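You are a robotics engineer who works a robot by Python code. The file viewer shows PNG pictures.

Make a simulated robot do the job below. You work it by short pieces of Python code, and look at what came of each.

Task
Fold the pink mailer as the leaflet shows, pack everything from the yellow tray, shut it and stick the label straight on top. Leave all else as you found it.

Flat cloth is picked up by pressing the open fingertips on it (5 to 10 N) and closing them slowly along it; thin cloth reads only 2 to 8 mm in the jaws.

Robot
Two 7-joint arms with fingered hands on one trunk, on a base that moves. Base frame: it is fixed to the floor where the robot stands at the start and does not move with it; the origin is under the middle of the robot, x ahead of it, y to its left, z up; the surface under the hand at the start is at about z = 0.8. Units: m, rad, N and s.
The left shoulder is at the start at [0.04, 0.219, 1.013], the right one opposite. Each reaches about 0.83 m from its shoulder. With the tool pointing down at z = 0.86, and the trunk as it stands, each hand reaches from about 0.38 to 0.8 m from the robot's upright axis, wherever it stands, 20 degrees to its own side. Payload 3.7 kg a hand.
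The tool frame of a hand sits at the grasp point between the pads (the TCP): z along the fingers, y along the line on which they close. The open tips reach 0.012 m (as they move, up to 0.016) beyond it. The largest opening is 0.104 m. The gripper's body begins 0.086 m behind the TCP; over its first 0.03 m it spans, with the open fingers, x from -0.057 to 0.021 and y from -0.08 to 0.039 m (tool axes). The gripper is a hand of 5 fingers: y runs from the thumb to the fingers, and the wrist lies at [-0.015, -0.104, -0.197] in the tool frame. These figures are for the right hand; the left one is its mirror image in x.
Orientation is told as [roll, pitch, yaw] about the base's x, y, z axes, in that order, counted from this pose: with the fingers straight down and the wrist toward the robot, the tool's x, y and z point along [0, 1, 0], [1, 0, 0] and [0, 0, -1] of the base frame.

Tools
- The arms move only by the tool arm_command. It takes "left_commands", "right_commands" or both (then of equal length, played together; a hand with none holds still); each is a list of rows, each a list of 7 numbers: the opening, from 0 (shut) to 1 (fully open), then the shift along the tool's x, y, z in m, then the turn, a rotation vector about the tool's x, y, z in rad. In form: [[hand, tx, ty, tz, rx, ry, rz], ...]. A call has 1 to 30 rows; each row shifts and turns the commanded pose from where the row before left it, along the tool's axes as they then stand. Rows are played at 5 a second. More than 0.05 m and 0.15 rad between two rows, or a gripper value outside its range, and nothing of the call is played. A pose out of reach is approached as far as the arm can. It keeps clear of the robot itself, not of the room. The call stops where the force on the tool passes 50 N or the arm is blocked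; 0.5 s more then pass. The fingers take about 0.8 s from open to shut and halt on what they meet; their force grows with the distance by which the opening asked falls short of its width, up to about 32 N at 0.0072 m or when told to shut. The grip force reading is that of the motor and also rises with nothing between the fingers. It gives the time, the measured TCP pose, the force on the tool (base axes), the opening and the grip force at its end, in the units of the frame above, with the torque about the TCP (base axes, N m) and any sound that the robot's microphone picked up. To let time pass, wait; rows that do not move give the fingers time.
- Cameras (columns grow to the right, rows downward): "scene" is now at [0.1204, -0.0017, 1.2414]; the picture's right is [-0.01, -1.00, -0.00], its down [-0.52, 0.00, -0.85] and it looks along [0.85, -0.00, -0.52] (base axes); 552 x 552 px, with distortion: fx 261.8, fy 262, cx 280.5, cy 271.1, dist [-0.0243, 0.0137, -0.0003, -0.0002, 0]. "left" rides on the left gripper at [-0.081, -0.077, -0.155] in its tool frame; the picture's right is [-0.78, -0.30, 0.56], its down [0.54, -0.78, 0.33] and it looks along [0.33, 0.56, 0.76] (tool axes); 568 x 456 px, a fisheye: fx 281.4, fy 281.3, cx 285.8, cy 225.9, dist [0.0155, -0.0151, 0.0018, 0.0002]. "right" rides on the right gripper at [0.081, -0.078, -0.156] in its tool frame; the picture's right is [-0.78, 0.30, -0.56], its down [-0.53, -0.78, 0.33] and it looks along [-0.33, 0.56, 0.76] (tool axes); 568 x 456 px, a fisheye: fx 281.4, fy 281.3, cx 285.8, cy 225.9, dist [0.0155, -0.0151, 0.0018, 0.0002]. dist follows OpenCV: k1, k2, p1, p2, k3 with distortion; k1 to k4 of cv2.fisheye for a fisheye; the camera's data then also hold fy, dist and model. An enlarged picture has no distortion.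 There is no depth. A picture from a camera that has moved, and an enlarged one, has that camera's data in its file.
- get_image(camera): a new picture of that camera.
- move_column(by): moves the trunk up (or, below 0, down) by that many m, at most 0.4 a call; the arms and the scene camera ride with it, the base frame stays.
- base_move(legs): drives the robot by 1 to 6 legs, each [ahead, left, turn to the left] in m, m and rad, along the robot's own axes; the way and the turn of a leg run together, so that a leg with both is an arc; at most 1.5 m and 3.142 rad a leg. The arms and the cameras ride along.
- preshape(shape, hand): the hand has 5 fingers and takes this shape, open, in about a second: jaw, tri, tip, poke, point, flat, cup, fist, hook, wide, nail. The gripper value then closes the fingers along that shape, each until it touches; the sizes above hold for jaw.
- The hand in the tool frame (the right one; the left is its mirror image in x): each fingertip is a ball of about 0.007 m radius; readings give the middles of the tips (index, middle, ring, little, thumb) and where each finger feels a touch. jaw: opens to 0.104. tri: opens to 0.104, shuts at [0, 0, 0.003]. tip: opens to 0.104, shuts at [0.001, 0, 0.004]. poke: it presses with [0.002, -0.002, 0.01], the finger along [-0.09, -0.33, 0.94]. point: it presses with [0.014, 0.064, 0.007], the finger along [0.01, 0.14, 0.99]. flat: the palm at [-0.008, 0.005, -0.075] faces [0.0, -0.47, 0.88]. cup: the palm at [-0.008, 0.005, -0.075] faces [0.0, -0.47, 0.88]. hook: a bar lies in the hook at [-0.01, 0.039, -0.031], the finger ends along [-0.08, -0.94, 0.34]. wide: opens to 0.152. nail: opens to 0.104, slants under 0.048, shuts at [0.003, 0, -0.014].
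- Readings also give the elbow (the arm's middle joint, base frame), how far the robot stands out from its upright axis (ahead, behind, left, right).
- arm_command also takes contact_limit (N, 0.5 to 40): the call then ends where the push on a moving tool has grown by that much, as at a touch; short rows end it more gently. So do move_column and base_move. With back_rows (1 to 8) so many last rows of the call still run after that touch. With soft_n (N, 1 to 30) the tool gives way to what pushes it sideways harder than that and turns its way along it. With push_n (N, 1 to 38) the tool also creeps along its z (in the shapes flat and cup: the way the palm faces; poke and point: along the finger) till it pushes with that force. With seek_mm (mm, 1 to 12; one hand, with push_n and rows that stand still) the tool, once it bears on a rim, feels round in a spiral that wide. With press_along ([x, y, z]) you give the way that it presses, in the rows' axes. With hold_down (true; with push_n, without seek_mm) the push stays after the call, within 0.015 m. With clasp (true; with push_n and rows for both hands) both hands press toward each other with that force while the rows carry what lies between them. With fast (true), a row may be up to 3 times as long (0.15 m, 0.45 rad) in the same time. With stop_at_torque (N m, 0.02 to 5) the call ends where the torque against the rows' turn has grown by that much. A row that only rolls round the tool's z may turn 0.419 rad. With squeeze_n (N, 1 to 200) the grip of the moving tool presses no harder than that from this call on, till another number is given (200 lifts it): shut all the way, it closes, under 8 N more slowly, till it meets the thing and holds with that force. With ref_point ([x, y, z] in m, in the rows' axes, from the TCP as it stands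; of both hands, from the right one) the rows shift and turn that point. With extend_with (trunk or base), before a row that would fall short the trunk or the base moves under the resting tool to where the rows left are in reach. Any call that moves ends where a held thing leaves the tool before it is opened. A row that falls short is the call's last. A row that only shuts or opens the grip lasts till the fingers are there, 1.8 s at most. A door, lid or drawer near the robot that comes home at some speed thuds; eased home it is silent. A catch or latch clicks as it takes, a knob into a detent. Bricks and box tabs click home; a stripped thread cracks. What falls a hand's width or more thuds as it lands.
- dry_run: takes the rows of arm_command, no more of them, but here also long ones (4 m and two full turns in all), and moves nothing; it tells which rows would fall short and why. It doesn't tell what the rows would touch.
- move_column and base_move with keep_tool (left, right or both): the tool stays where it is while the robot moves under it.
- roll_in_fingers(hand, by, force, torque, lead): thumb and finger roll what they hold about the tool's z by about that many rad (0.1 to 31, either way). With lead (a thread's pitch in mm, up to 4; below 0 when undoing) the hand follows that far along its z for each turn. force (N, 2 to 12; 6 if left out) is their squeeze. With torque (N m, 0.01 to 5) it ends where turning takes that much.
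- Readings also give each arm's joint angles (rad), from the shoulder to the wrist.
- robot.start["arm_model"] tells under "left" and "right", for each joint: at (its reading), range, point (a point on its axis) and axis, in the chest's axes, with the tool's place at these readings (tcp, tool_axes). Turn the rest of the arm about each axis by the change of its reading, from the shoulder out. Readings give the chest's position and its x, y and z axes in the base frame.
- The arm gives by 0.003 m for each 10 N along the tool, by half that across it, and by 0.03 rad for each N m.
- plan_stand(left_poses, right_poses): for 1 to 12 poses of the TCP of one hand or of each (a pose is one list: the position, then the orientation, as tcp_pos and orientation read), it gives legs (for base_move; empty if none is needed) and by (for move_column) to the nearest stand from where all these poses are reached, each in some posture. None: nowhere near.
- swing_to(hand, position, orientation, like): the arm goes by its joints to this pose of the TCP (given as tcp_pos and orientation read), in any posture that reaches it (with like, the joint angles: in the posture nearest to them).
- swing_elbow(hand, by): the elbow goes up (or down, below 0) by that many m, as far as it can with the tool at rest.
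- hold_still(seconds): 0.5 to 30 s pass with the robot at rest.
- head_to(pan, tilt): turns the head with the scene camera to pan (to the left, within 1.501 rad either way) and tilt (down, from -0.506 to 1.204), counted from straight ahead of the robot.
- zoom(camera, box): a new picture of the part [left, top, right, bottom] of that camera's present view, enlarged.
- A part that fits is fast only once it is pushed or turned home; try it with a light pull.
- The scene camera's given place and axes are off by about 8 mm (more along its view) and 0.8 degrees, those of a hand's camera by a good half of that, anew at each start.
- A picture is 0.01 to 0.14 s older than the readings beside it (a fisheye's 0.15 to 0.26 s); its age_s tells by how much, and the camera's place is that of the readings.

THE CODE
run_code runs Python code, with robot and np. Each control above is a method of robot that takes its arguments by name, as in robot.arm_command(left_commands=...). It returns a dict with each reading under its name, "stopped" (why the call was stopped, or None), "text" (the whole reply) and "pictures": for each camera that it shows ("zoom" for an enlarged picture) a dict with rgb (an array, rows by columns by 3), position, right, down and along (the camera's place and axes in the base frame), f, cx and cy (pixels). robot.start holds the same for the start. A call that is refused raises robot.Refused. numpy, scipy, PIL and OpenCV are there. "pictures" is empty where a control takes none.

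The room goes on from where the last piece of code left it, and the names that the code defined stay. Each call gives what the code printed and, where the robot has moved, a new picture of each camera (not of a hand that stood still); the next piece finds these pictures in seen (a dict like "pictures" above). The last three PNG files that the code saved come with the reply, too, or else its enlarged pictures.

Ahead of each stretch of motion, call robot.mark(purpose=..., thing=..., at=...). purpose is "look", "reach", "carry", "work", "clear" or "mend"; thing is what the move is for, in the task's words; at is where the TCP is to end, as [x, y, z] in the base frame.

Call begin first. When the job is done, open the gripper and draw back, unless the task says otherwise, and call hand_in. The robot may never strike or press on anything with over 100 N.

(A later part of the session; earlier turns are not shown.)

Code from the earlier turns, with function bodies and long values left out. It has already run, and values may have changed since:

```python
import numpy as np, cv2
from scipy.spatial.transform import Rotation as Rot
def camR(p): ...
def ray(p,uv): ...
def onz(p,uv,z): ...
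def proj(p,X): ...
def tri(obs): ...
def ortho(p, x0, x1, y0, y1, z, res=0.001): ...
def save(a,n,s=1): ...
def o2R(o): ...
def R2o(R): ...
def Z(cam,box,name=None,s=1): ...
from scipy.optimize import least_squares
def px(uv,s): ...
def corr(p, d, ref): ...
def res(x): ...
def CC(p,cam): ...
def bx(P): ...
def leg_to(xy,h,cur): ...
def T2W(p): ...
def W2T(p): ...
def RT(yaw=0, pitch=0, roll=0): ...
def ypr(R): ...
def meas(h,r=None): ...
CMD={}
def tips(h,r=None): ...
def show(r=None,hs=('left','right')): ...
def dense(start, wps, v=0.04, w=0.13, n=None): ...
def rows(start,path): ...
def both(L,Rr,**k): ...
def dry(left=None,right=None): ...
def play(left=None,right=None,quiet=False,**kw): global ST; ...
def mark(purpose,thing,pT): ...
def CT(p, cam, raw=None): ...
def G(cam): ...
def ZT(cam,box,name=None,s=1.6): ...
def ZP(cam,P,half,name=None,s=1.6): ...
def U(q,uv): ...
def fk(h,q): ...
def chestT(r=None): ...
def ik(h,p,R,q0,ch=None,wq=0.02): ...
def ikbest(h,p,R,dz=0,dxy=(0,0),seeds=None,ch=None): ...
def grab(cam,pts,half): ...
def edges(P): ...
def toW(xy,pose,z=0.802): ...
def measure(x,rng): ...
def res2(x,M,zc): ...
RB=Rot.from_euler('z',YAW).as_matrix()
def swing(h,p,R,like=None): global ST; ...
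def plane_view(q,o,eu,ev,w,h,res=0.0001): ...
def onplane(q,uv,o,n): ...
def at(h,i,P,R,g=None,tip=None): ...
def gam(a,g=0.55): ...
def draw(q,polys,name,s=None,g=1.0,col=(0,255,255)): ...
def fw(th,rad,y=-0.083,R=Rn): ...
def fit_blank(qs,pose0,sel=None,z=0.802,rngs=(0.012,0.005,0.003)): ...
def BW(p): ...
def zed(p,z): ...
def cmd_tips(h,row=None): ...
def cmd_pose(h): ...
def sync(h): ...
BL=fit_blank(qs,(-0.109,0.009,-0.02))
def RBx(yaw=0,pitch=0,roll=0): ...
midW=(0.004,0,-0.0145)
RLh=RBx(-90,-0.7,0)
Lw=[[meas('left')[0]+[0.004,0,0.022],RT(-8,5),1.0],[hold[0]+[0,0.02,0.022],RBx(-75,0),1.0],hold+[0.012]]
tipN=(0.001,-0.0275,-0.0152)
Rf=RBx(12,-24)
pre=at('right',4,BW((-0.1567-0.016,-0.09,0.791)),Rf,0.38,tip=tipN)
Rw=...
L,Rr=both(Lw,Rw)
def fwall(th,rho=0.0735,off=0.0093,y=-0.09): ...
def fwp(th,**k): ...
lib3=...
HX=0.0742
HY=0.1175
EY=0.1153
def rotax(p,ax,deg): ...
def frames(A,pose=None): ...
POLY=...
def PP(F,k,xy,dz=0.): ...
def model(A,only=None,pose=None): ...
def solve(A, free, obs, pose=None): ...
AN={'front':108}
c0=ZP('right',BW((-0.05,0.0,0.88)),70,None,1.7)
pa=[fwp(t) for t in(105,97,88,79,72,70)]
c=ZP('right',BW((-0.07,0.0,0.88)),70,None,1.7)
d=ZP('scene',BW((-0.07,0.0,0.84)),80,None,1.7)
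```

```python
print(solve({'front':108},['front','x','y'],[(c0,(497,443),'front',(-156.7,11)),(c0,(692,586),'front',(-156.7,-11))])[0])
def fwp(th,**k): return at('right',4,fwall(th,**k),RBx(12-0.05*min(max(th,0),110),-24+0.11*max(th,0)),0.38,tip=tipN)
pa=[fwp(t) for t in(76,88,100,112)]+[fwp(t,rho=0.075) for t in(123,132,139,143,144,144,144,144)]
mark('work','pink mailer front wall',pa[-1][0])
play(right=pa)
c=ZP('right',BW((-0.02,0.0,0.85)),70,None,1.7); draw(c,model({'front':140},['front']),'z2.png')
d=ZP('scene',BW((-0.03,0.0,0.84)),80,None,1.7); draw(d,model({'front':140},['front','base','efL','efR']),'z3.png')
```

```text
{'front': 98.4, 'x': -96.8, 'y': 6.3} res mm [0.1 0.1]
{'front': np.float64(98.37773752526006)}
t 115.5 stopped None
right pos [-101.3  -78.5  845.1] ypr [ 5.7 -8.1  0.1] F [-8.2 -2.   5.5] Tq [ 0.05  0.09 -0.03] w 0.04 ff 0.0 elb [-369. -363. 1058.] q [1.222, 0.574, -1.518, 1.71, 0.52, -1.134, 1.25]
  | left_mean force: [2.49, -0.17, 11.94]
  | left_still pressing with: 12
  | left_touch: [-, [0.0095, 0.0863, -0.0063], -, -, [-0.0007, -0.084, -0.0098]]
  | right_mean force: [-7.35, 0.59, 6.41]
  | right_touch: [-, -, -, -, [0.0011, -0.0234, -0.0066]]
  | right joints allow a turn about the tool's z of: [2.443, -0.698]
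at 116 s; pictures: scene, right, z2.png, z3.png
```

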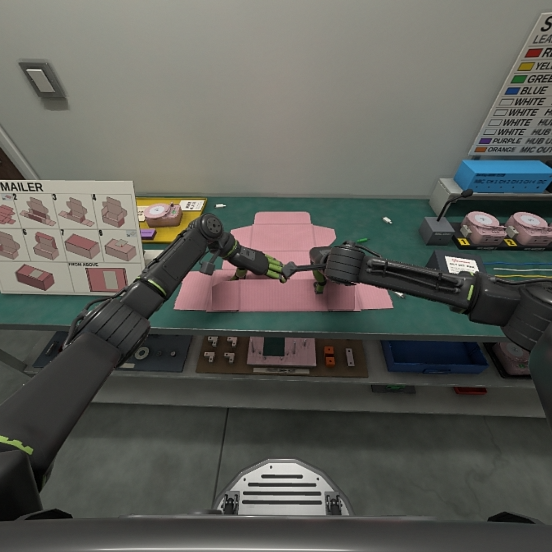

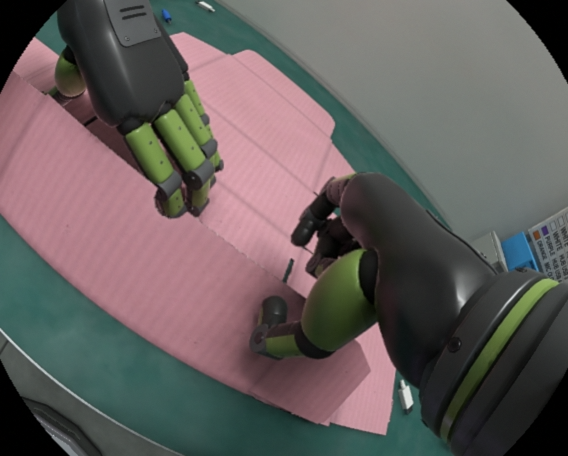

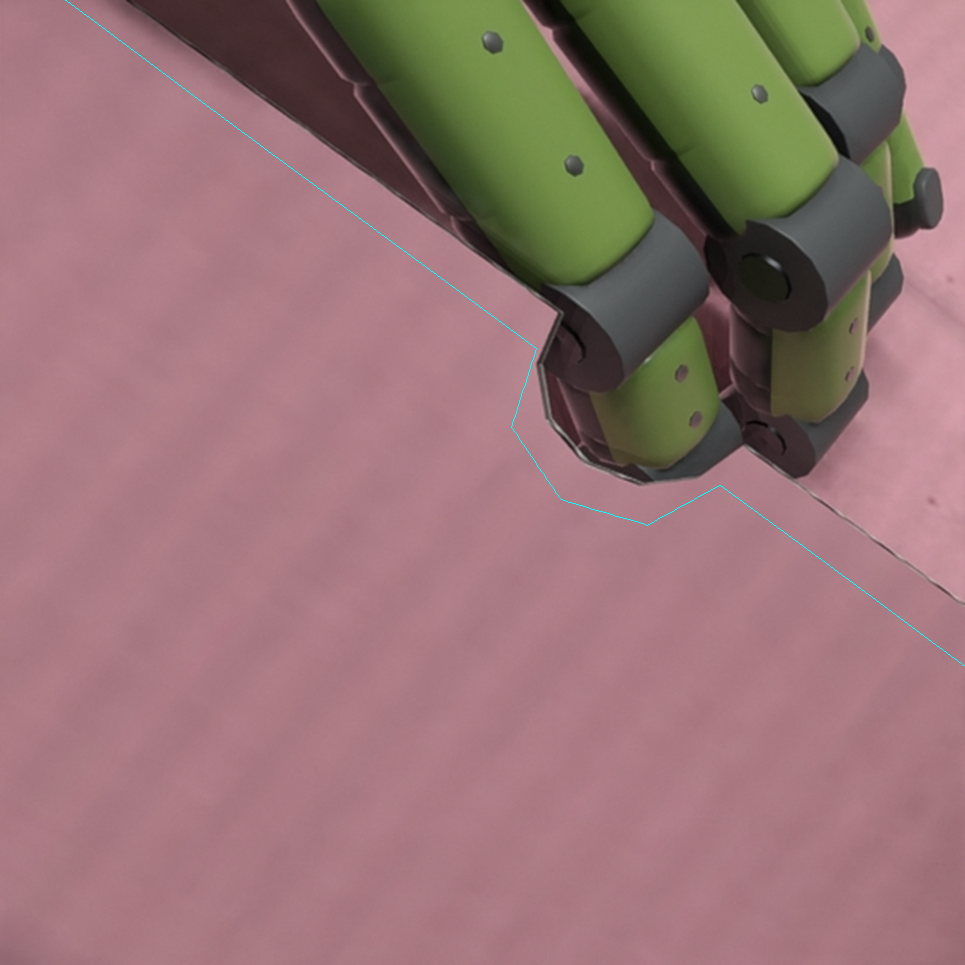

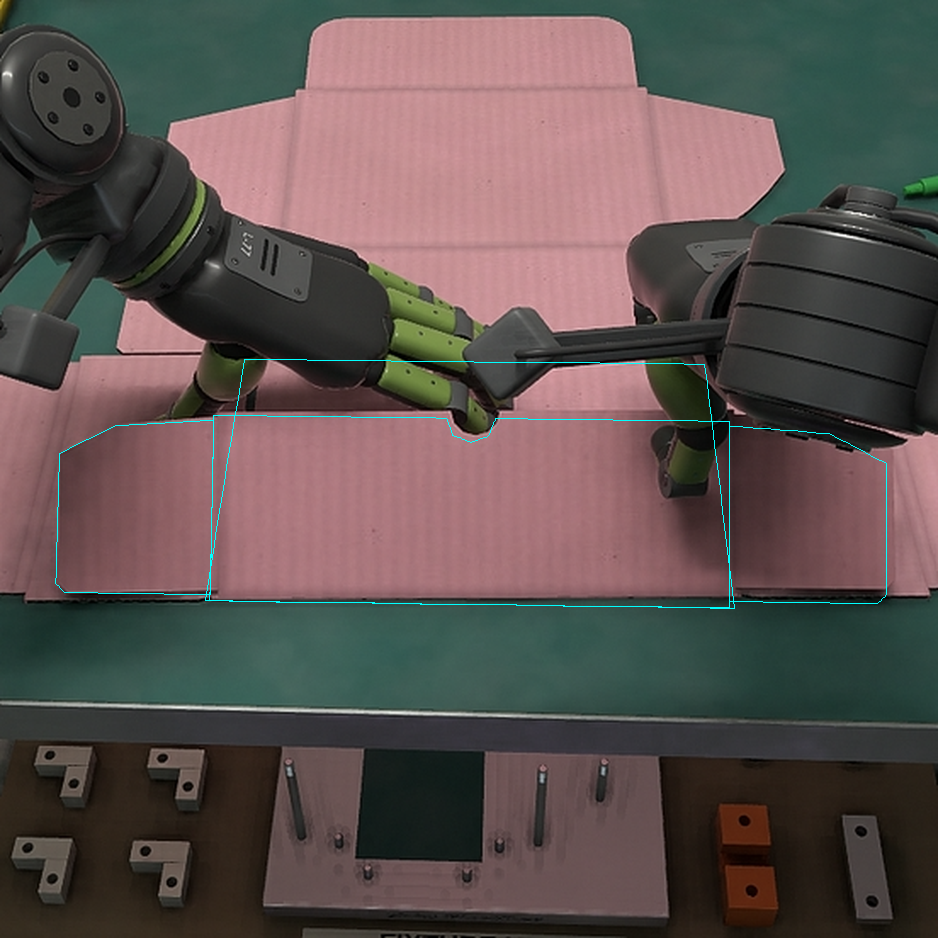

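```python
pa=[fwp(t,rho=0.075) for t in(136,124,110,96,82,70,62,58)]
mark('clear','pink mailer front wall',pa[-1][0])
play(right=pa+[pa[-1]])
c=ZP('right',BW((-0.07,0.0,0.88)),70,None,1.7); draw(c,model({'front':80},['front']),'z2.png')
d=ZP('scene',BW((-0.03,0.0,0.84)),80,None,1.7); draw(d,model({'front':80},['front','base','efL','efR']),'z3.png')
qs=[ZP('scene',P,46) for P in((-0.1,-0.2,0.802),(-0.1,0.2,0.802),(0.1,0.0,0.802))]
BL=fit_blank(qs,BL,sel=lambda e:min(e[0][0],e[1][0])>-0.072)
```

```text
t 117.8 stopped None
right pos [-202.5  -76.1  854.9] ypr [  8.4 -17.8  -0.1] F [-0.7  0.6  2.2] Tq [ 0.01 -0.02  0.  ] w 0.04 ff 0.0 elb [-403. -404. 1045.] q [1.115, 0.721, -1.599, 2.176, 0.147, -1.337, 1.489]
  | left_still pressing with: 12
  | left_touch: [-, [0.0092, 0.086, -0.0062], -, -, [0.0005, -0.0841, -0.0098]]
  | right_touch: [-, [-0.0101, 0.0006, -0.0236], -, -, -]
  | right joints allow a turn about the tool's z of: [0.873, -1.222]
blank [-104.9    7.3] yaw 0.44 n 69 med mm 0.09
at 118 s; pictures: scene, right, z2.png, z3.png
```

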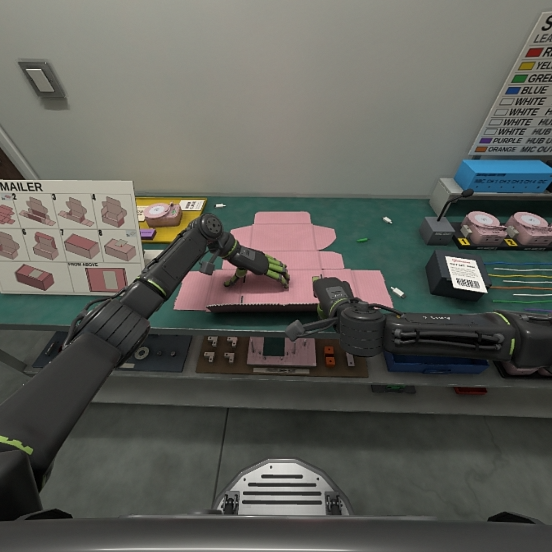

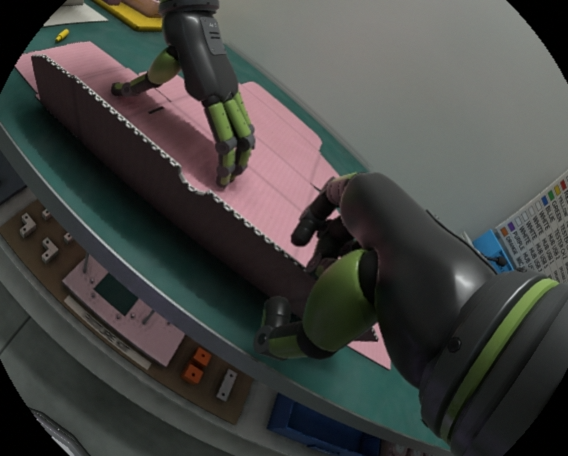

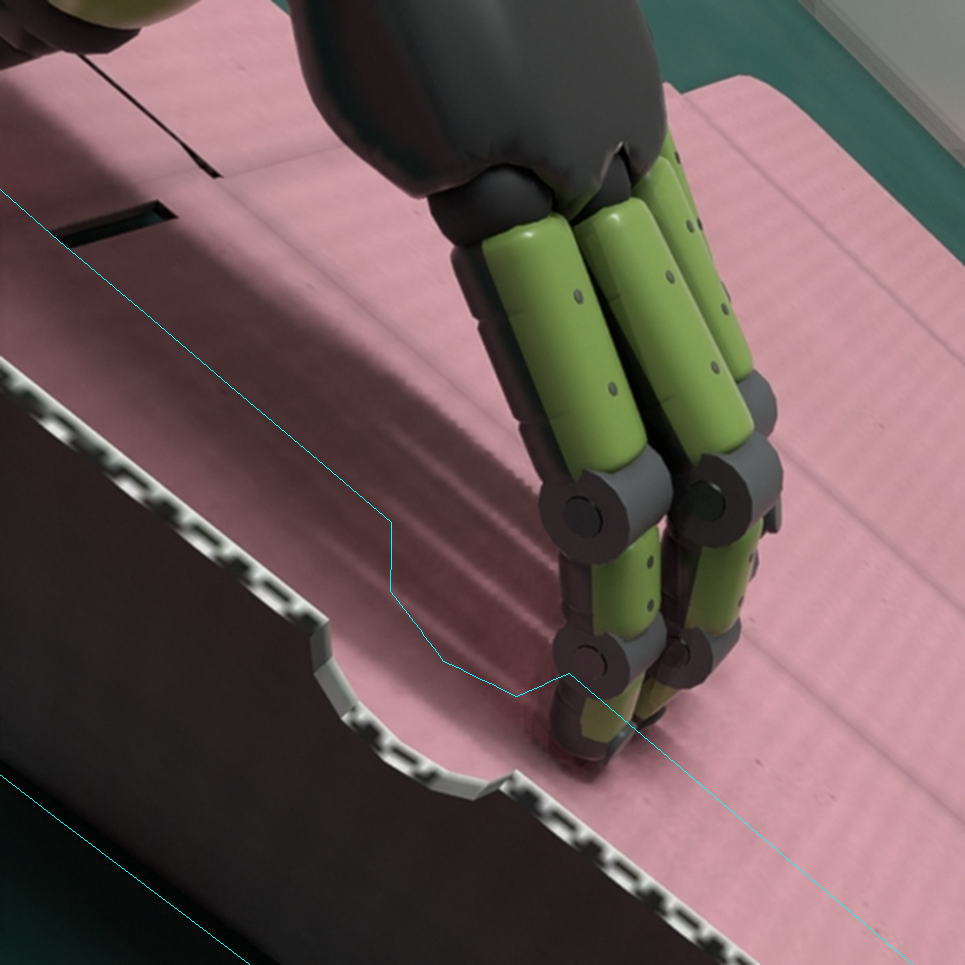

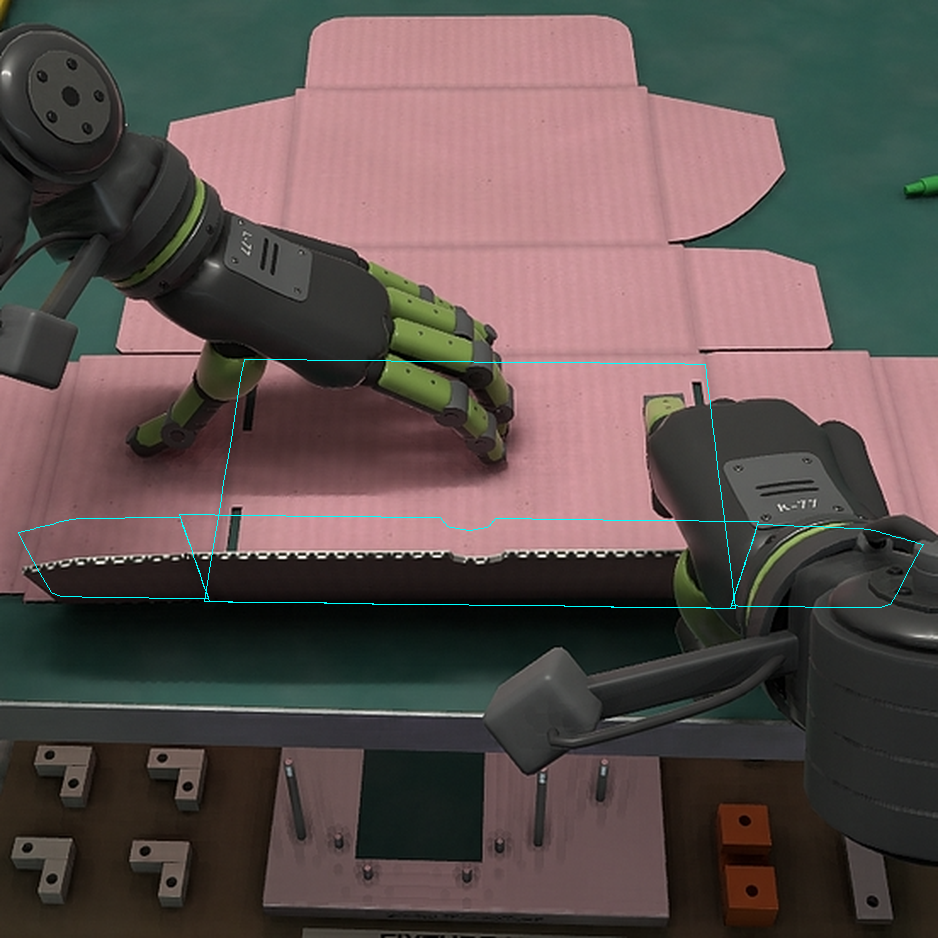

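```python
sync('left')
RLh=RBx(-82,-0.7,0)
hold=at('left',0,BW((0.043,0.078,0.8125)),RLh,1.0,tip=midW)
Lw=[[meas('left')[0]+[0.004,0,0.009],meas('left')[1],1.0],[hold[0]+[-0.004,0,0.005],RLh,1.0],[hold[0]+[0,0,-0.004],RLh,1.0]]
Rw=[[CMD['right'][0]+[0.002,0,0.010],CMD['right'][1],0.38]]
L,Rr=both(Lw,Rw,v=0.01); print(dry(L,Rr))
mark('reach','pink mailer',hold[0])
play(L,Rr)
play(left=[CMD['left']]*2,push_n=12,hold_down=True)
c=ZP('right',BW((-0.07,0.0,0.88)),70,None,1.7); draw(c,model({'front':70},['front']),'z2.png')
d=ZP('scene',BW((-0.03,0.0,0.84)),80,None,1.7); draw(d,model({'front':70},['front','base','efL','efR']),'z3.png')
```

```text
every row is in reach
left fingertips at the last pose, as now bent (base frame): [[0.585, -0.083, 0.809], [0.601, -0.087, 0.808], [0.618, -0.09, 0.812], [0.636, -0.088, 0.833], [0.619, 0.079, 0.809]]
right fingertips at the last pose, as now bent (base frame): [[0.449, -0.116, 0.885], [0.408, -0.119, 0.908], [0.4, -0.134, 0.914], [0.395, -0.146, 0.92], [0.397, -0.106, 0.869]]
t 119.4 stopped None
left pos [-68.1  84.2 795.8] ypr [-81.7  -0.6  -0.1] F [0.7 0.1 0.8] Tq [ 0.09  0.02 -0.05] w 0.1522 ff 0.1 elb [-348.  274. 1005.] q [1.038, 0.183, -0.761, 0.738, 1.325, -1.297, -1.185]
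right pos [-198.9  -76.5  863.4] ypr [  8.4 -17.6  -0.1] F [ 0.  -0.1  0.1] Tq [ 0.03 -0.01  0.  ] w 0.0403 ff 0.0 elb [-399. -403. 1044.] q [1.129, 0.723, -1.583, 2.189, 0.173, -1.347, 1.477]
  | left_touch: [-, -, -, -, [-0.0001, -0.0837, -0.0084]]
  | left joints allow a turn about the tool's z of: [0.175, -2.793]
  | right joints allow a turn about the tool's z of: [0.873, -1.222]
t 120.1 stopped None
left pos [-66.9  85.2 794.3] ypr [-81.9  -0.9   0.2] F [-0.3  0.5  9. ] Tq [-0.01 -0.03 -0.04] w 0.1522 ff 0.1 elb [-351.  273. 1007.] q [1.04, 0.178, -0.757, 0.724, 1.326, -1.292, -1.199]
  | left_mean force: [-0.19, 0.54, 5.57]
  | left_still pressing with: 12
  | left_touch: [-, [0.0092, 0.0882, -0.0075], -, -, [-0.0002, -0.0838, -0.0098]]
  | right_mean force: [-0.06, -0.14, 0.13]
  | left joints allow a turn about the tool's z of: [0.175, -2.793]
at 120 s; pictures: scene, right, left, z2.png, z3.png
```

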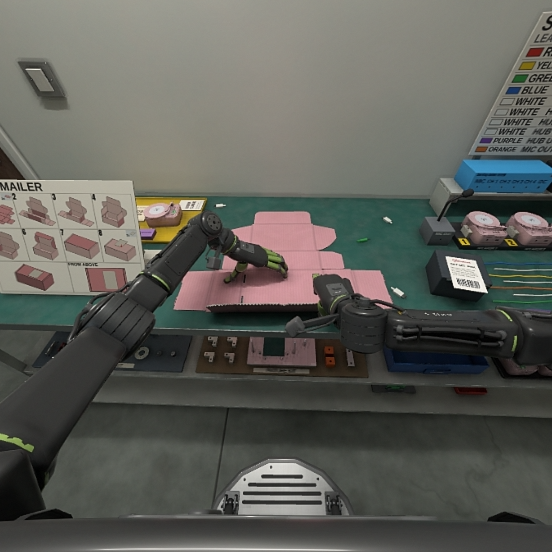

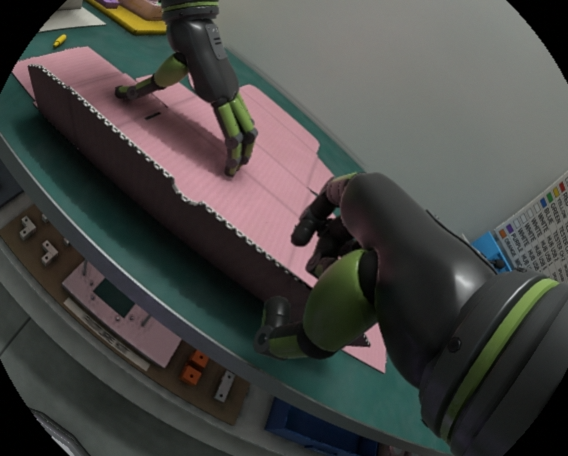

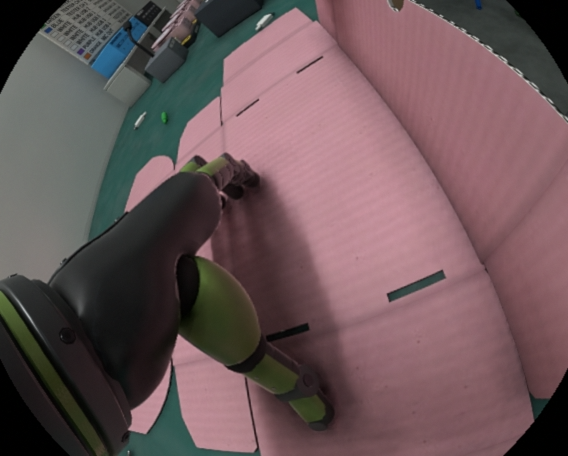

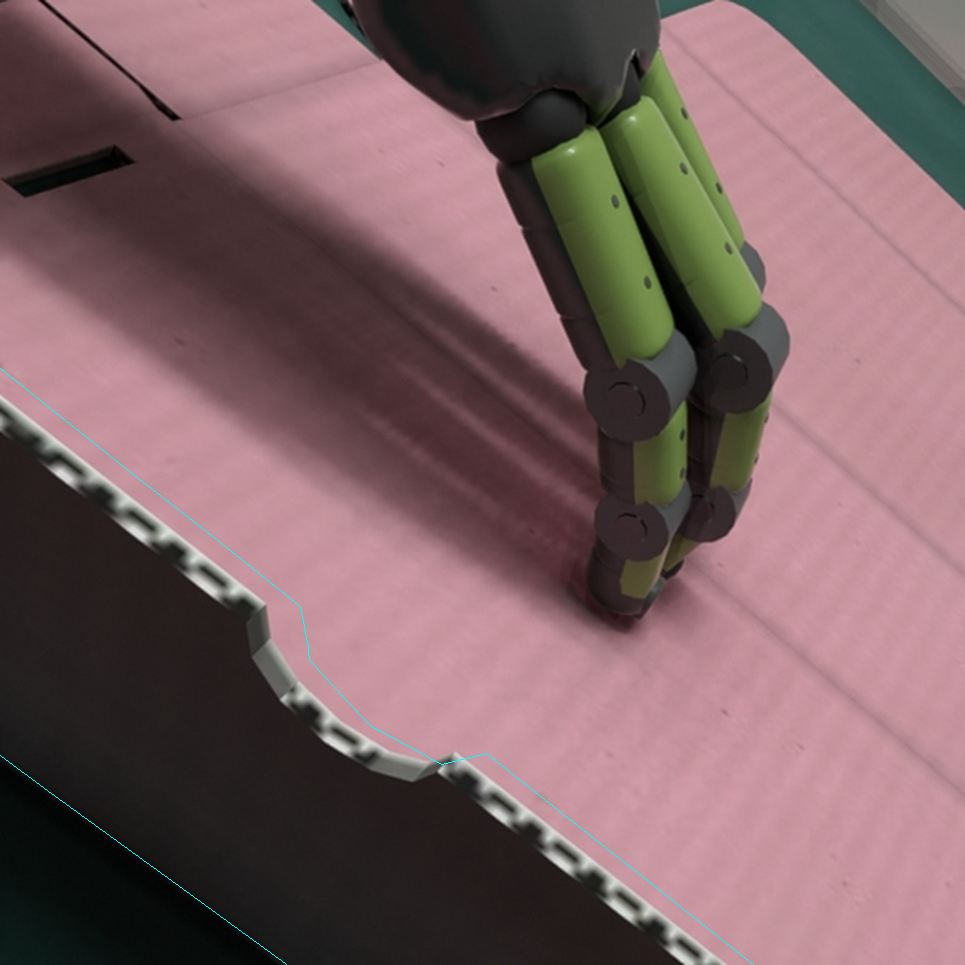

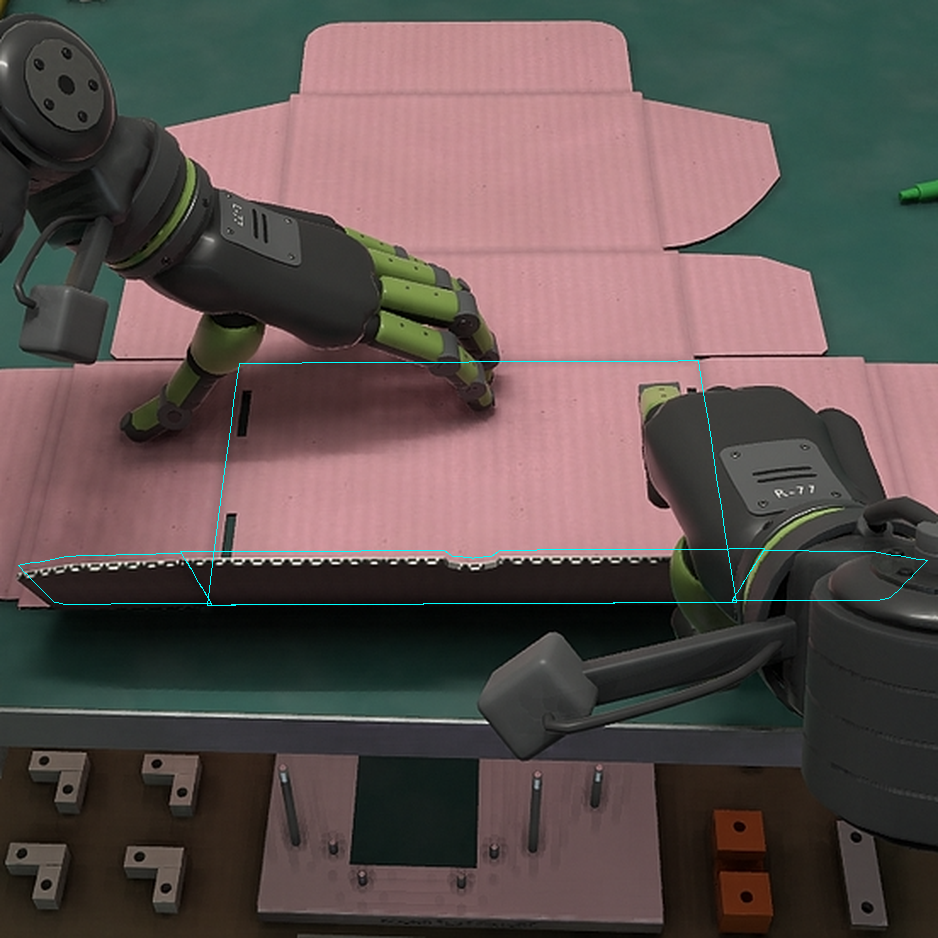

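```python
pa=[fwp(t,rho=0.076) for t in(66,78,91,104,117,128,136)]
pb=[fwp(t,rho=0.074) for t in(143,150,157,163,168,172,175,177)]
mark('work','pink mailer front wall',pb[-1][0])
play(right=pa,quiet=True)
play(right=pb+[pb[-1]]*2,contact_limit=12)
print(tips('right')[4], fwall(177,rho=0.074))
c=ZP('left',BW((0.0,0.0,0.81)),110,None,1.7); draw(c,model({'front':172},['front']),'z2.png')
d=ZP('scene',BW((-0.03,0.0,0.82)),80,None,1.7); draw(d,model({'front':172},['front','base','efL','efR']),'z3.png')
```

```text
t 123.5 stopped stopped in row 3 (right hand): the force on the tool changed by as much as was asked; the commanded pose now lies on the row's line, as far along as the tool got
right pos [-95.7 -80.9 843.9] ypr [ 7.2 -7.5  0.1] F [-4.8 -2.6  4.5] Tq [0.02 0.06 0.07] w 0.0401 ff 0.0 elb [-367. -363. 1064.] q [1.251, 0.578, -1.536, 1.684, 0.565, -1.096, 1.215]
  | left_still pressing with: 12
  | left_touch: [-, [0.009, 0.0868, -0.0058], -, -, [-0.0007, -0.0835, -0.0104]]
  | right_touch: [-, -, -, -, [-0.002, -0.0216, -0.0079]]
  | right joints allow a turn about the tool's z of: [2.269, -0.698]
  | stopped in row 3 (right hand): the force on the tool changed by as much as was asked; the commanded pose now lies on the row's line, as far along as the tool got
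[-0.12563418 -0.08319438  0.85629209] [-0.10498293 -0.08272015  0.81416012]
at 123 s; pictures: scene, right, z2.png, z3.png
```

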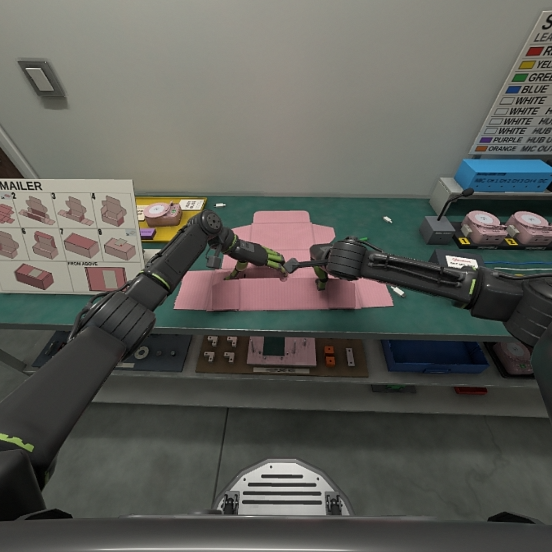

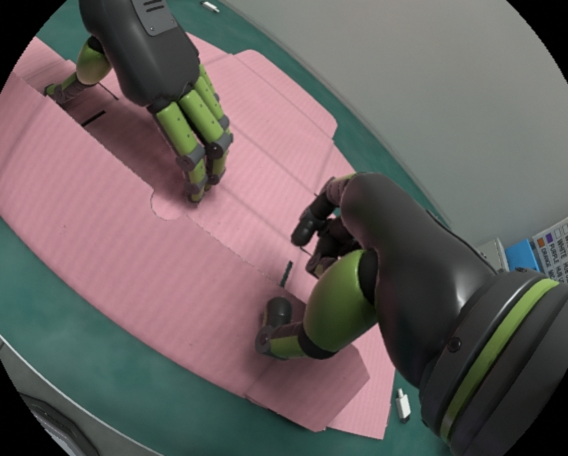

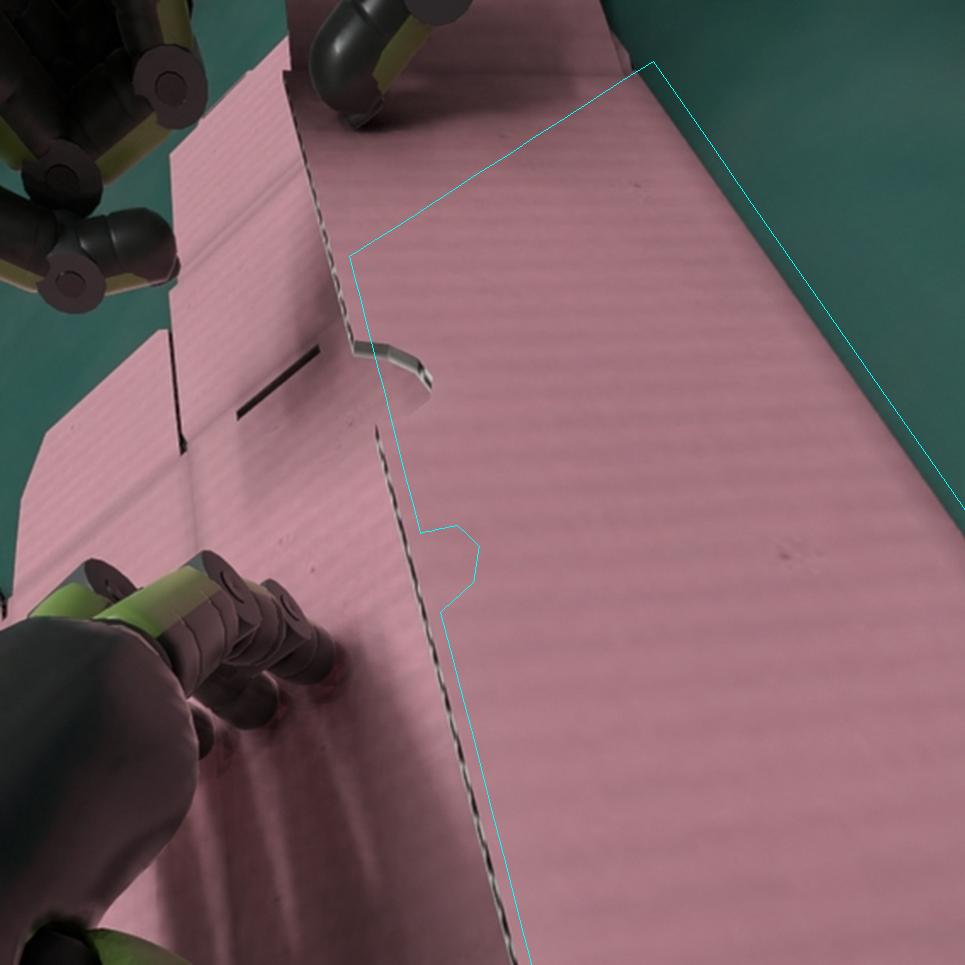

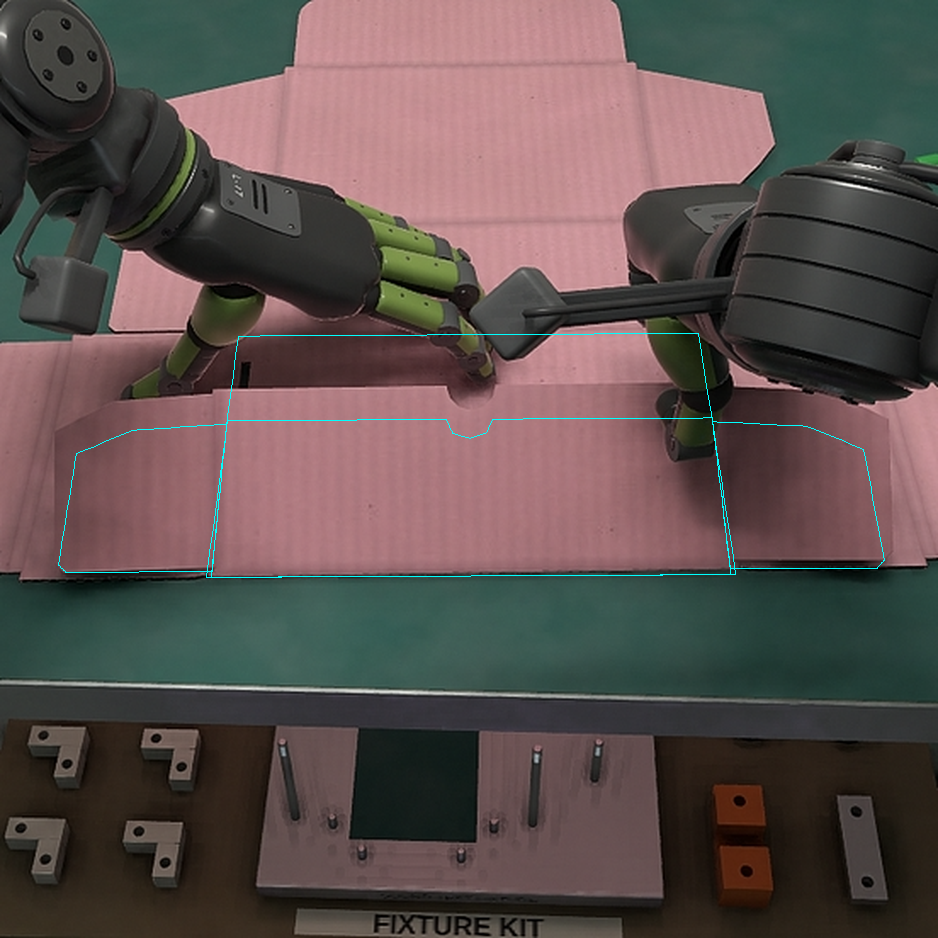

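```python
for s in(1,4,5):
    ST=robot.hold_still(seconds=s); print(ST['t'],np.array(ST['right_mean force'])@RB,(meas('right')[0]*1000).round(1))
pa=[fwp(t,rho=0.076) for t in(134,122,108,95,84)]+[fwp(76,rho=0.08),fwp(68,rho=0.086)]
mark('clear','pink mailer front wall',pa[-1][0])
play(right=pa+[pa[-1]])
qs=[ZP('scene',P,46) for P in((-0.1,-0.2,0.802),(-0.1,0.2,0.802),(0.1,0.0,0.802))]
BL=fit_blank(qs,BL,sel=lambda e:min(e[0][0],e[1][0])>-0.072)
c=ZP('right',BW((-0.07,0.0,0.88)),70,None,1.7); draw(c,model({'front':70},['front']),'z2.png')
d=ZP('scene',BW((-0.03,0.0,0.84)),80,None,1.7); draw(d,model({'front':70},['front','base','efL','efR']),'z3.png')
```

```text
124.5 [-4.24072415 -3.3630282   4.82      ] [-95.2 -80.4 846.4]
128.5 [-3.37690313 -3.64287322  5.08      ] [-94.8 -80.5 846.6]
133.5 [-4.17993596 -2.03475684  4.46      ] [-93.3 -80.3 845.8]
t 135.4 stopped None
right pos [-186.9  -79.8  871.6] ypr [  8.9 -16.6  -0.3] F [-0.3 -0.8 -0.2] Tq [ 0.01 -0.01  0.06] w 0.0401 ff 0.1 elb [-399. -404. 1051.] q [1.168, 0.731, -1.562, 2.157, 0.25, -1.312, 1.435]
  | left_still pressing with: 12
  | left_touch: [-, [0.0086, 0.0873, -0.0066], -, -, [-0.0004, -0.0837, -0.0106]]
  | right joints allow a turn about the tool's z of: [0.873, -1.047]
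blank [-102.6    6.8] yaw 1.13 n 51 med mm 0.09
at 135 s; pictures: scene, right, z2.png, z3.png
```

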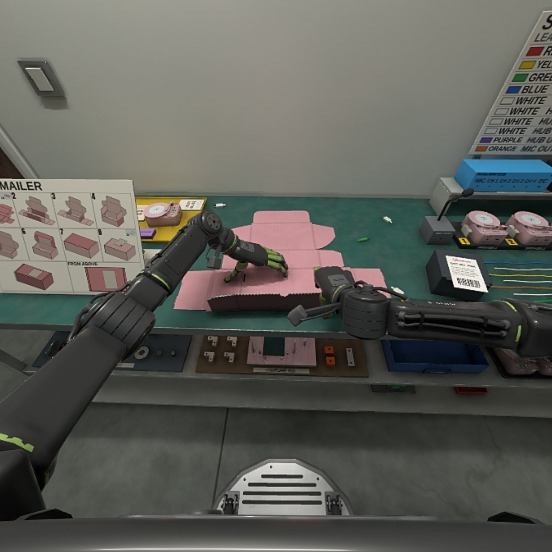

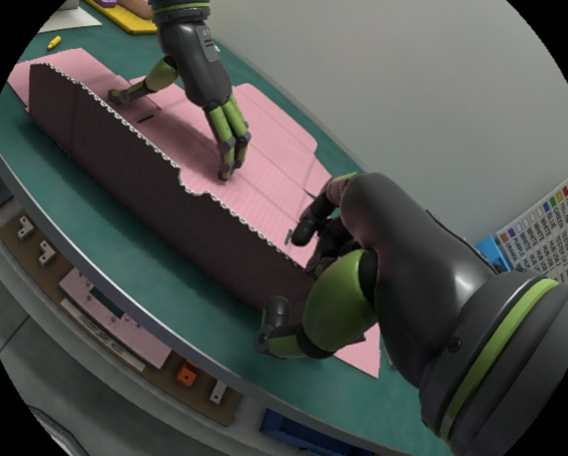

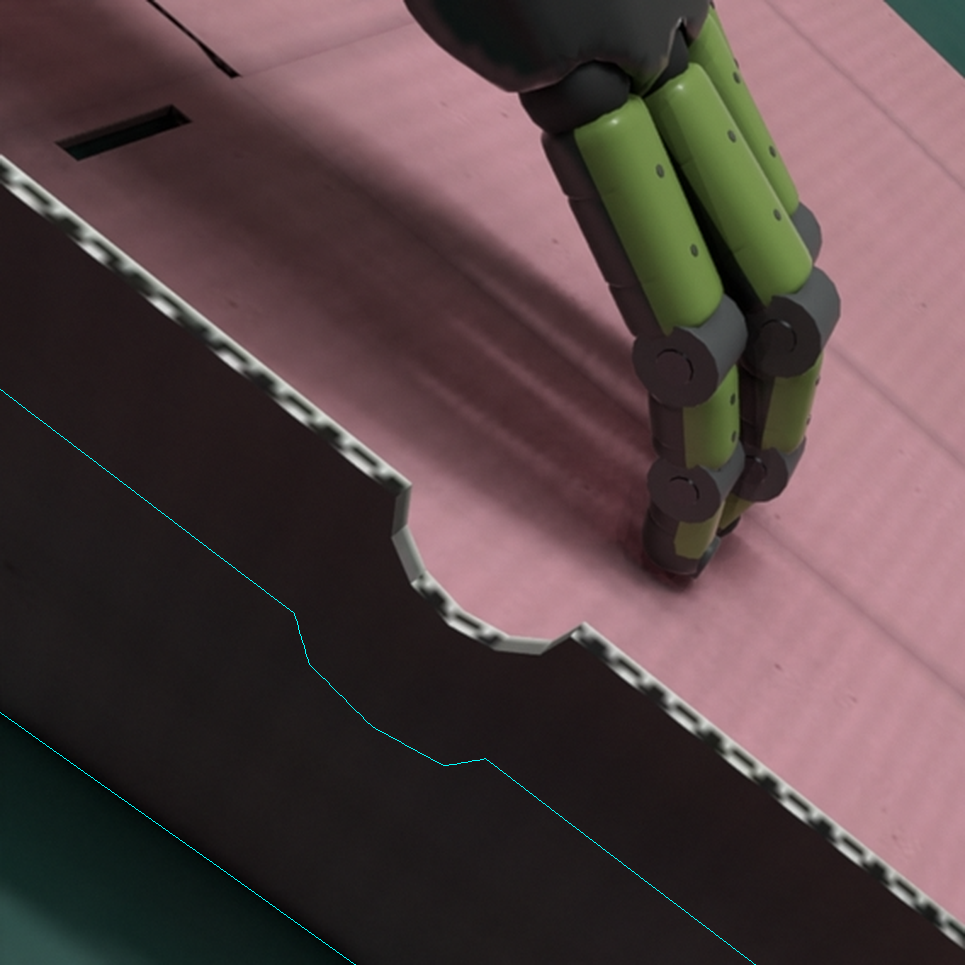

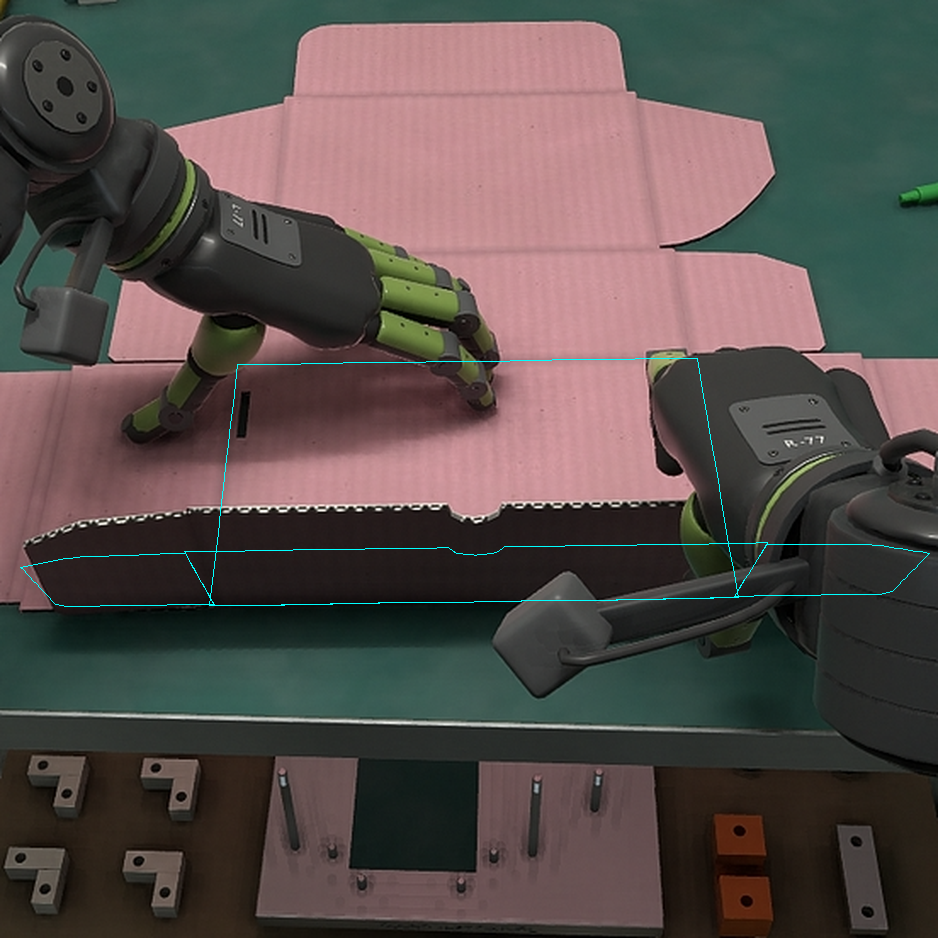

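```python
AN,_=solve({'front':82},['front'],[(c,(403,486),'front',(-156.7,11)),(c,(578,628),'front',(-156.7,-11)),(d,(448,509),'front',(-156.7,11)),(d,(501,508),'front',(-156.7,-11))])
_=solve({'front':82},['front','x','y'],[(c,(403,486),'front',(-156.7,11)),(c,(578,628),'front',(-156.7,-11)),(d,(448,509),'front',(-156.7,11)),(d,(501,508),'front',(-156.7,-11))])
```

```text
{'front': 82.5} res mm [2.3 2.2 1.  1.2]
{'front': 90.0, 'x': -114.1, 'y': 7.7} res mm [1.4 1.3 1.4 0.9]
at 135 s; pictures: none, as the robot has not moved
```

```python
pa=[fwp(76,rho=0.08),fwp(86,rho=0.076),fwp(97,rho=0.076),fwp(105,rho=0.076),fwp(108,rho=0.076)]
mark('work','pink mailer front wall',pa[-1][0])
play(right=pa+[pa[-1]])
for s in(3,9,9,4):
    ST=robot.hold_still(seconds=s); print(ST['t'],(np.array(ST['right_mean force'])@RB).round(2),(meas('right')[0]*1000).round(1))
d0=ZP('scene',BW((-0.03,0.0,0.84)),80,None,1.7); draw(d0,model({'front':106},['front','base','efL','efR']),'z1.png')
pa=[fwp(101,rho=0.076),fwp(90,rho=0.078),fwp(80,rho=0.082),fwp(74,rho=0.086)]
mark('clear','pink mailer front wall',pa[-1][0])
play(right=pa+[pa[-1]])
d=ZP('scene',BW((-0.03,0.0,0.84)),80,None,1.7); draw(d,model({'front':82.5},['front','base','efL','efR']),'z3.png')
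```

```text
t 136.9 stopped None
right pos [-130.   -82.3  867.4] ypr [  7.8 -12.4  -0.1] F [-0.8 -0.3  0.3] Tq [-0.03 -0.    0.  ] w 0.0401 ff 0.0 elb [-380. -387. 1066.] q [1.236, 0.663, -1.531, 1.915, 0.438, -1.19, 1.319]
  | left_still pressing with: 12
  | left_touch: [-, [0.0083, 0.0869, -0.006], -, -, [0.0003, -0.0841, -0.01]]
  | right_touch: [-, -, -, -, [-0.0023, -0.022, -0.0067]]
  | right joints allow a turn about the tool's z of: [2.094, -0.873]
139.9 [-0.99 -0.29  0.08] [-130.1  -81.8  867.4]
148.9 [-0.92  0.27  0.2 ] [-130.   -81.8  867.4]
157.9 [-1.01 -0.15  0.24] [-130.1  -81.8  867.4]
161.9 [-0.87 -0.14  0.21] [-130.6  -81.4  868.5]
t 163.3 stopped None
right pos [-178.1  -81.7  874.9] ypr [  9.3 -15.8  -0.1] F [ 0.2 -0.2  0.5] Tq [-0.01  0.02  0.  ] w 0.0411 ff 0.0 elb [-394. -404. 1058.] q [1.206, 0.731, -1.56, 2.124, 0.309, -1.276, 1.41]
  | left_still pressing with: 12
  | left_touch: [-, [0.009, 0.0873, -0.0058], -, -, [-0.0002, -0.0839, -0.0104]]
  | right joints allow a turn about the tool's z of: [1.745, -1.047]
at 163 s; pictures: scene, right, z1.png, z3.png
```

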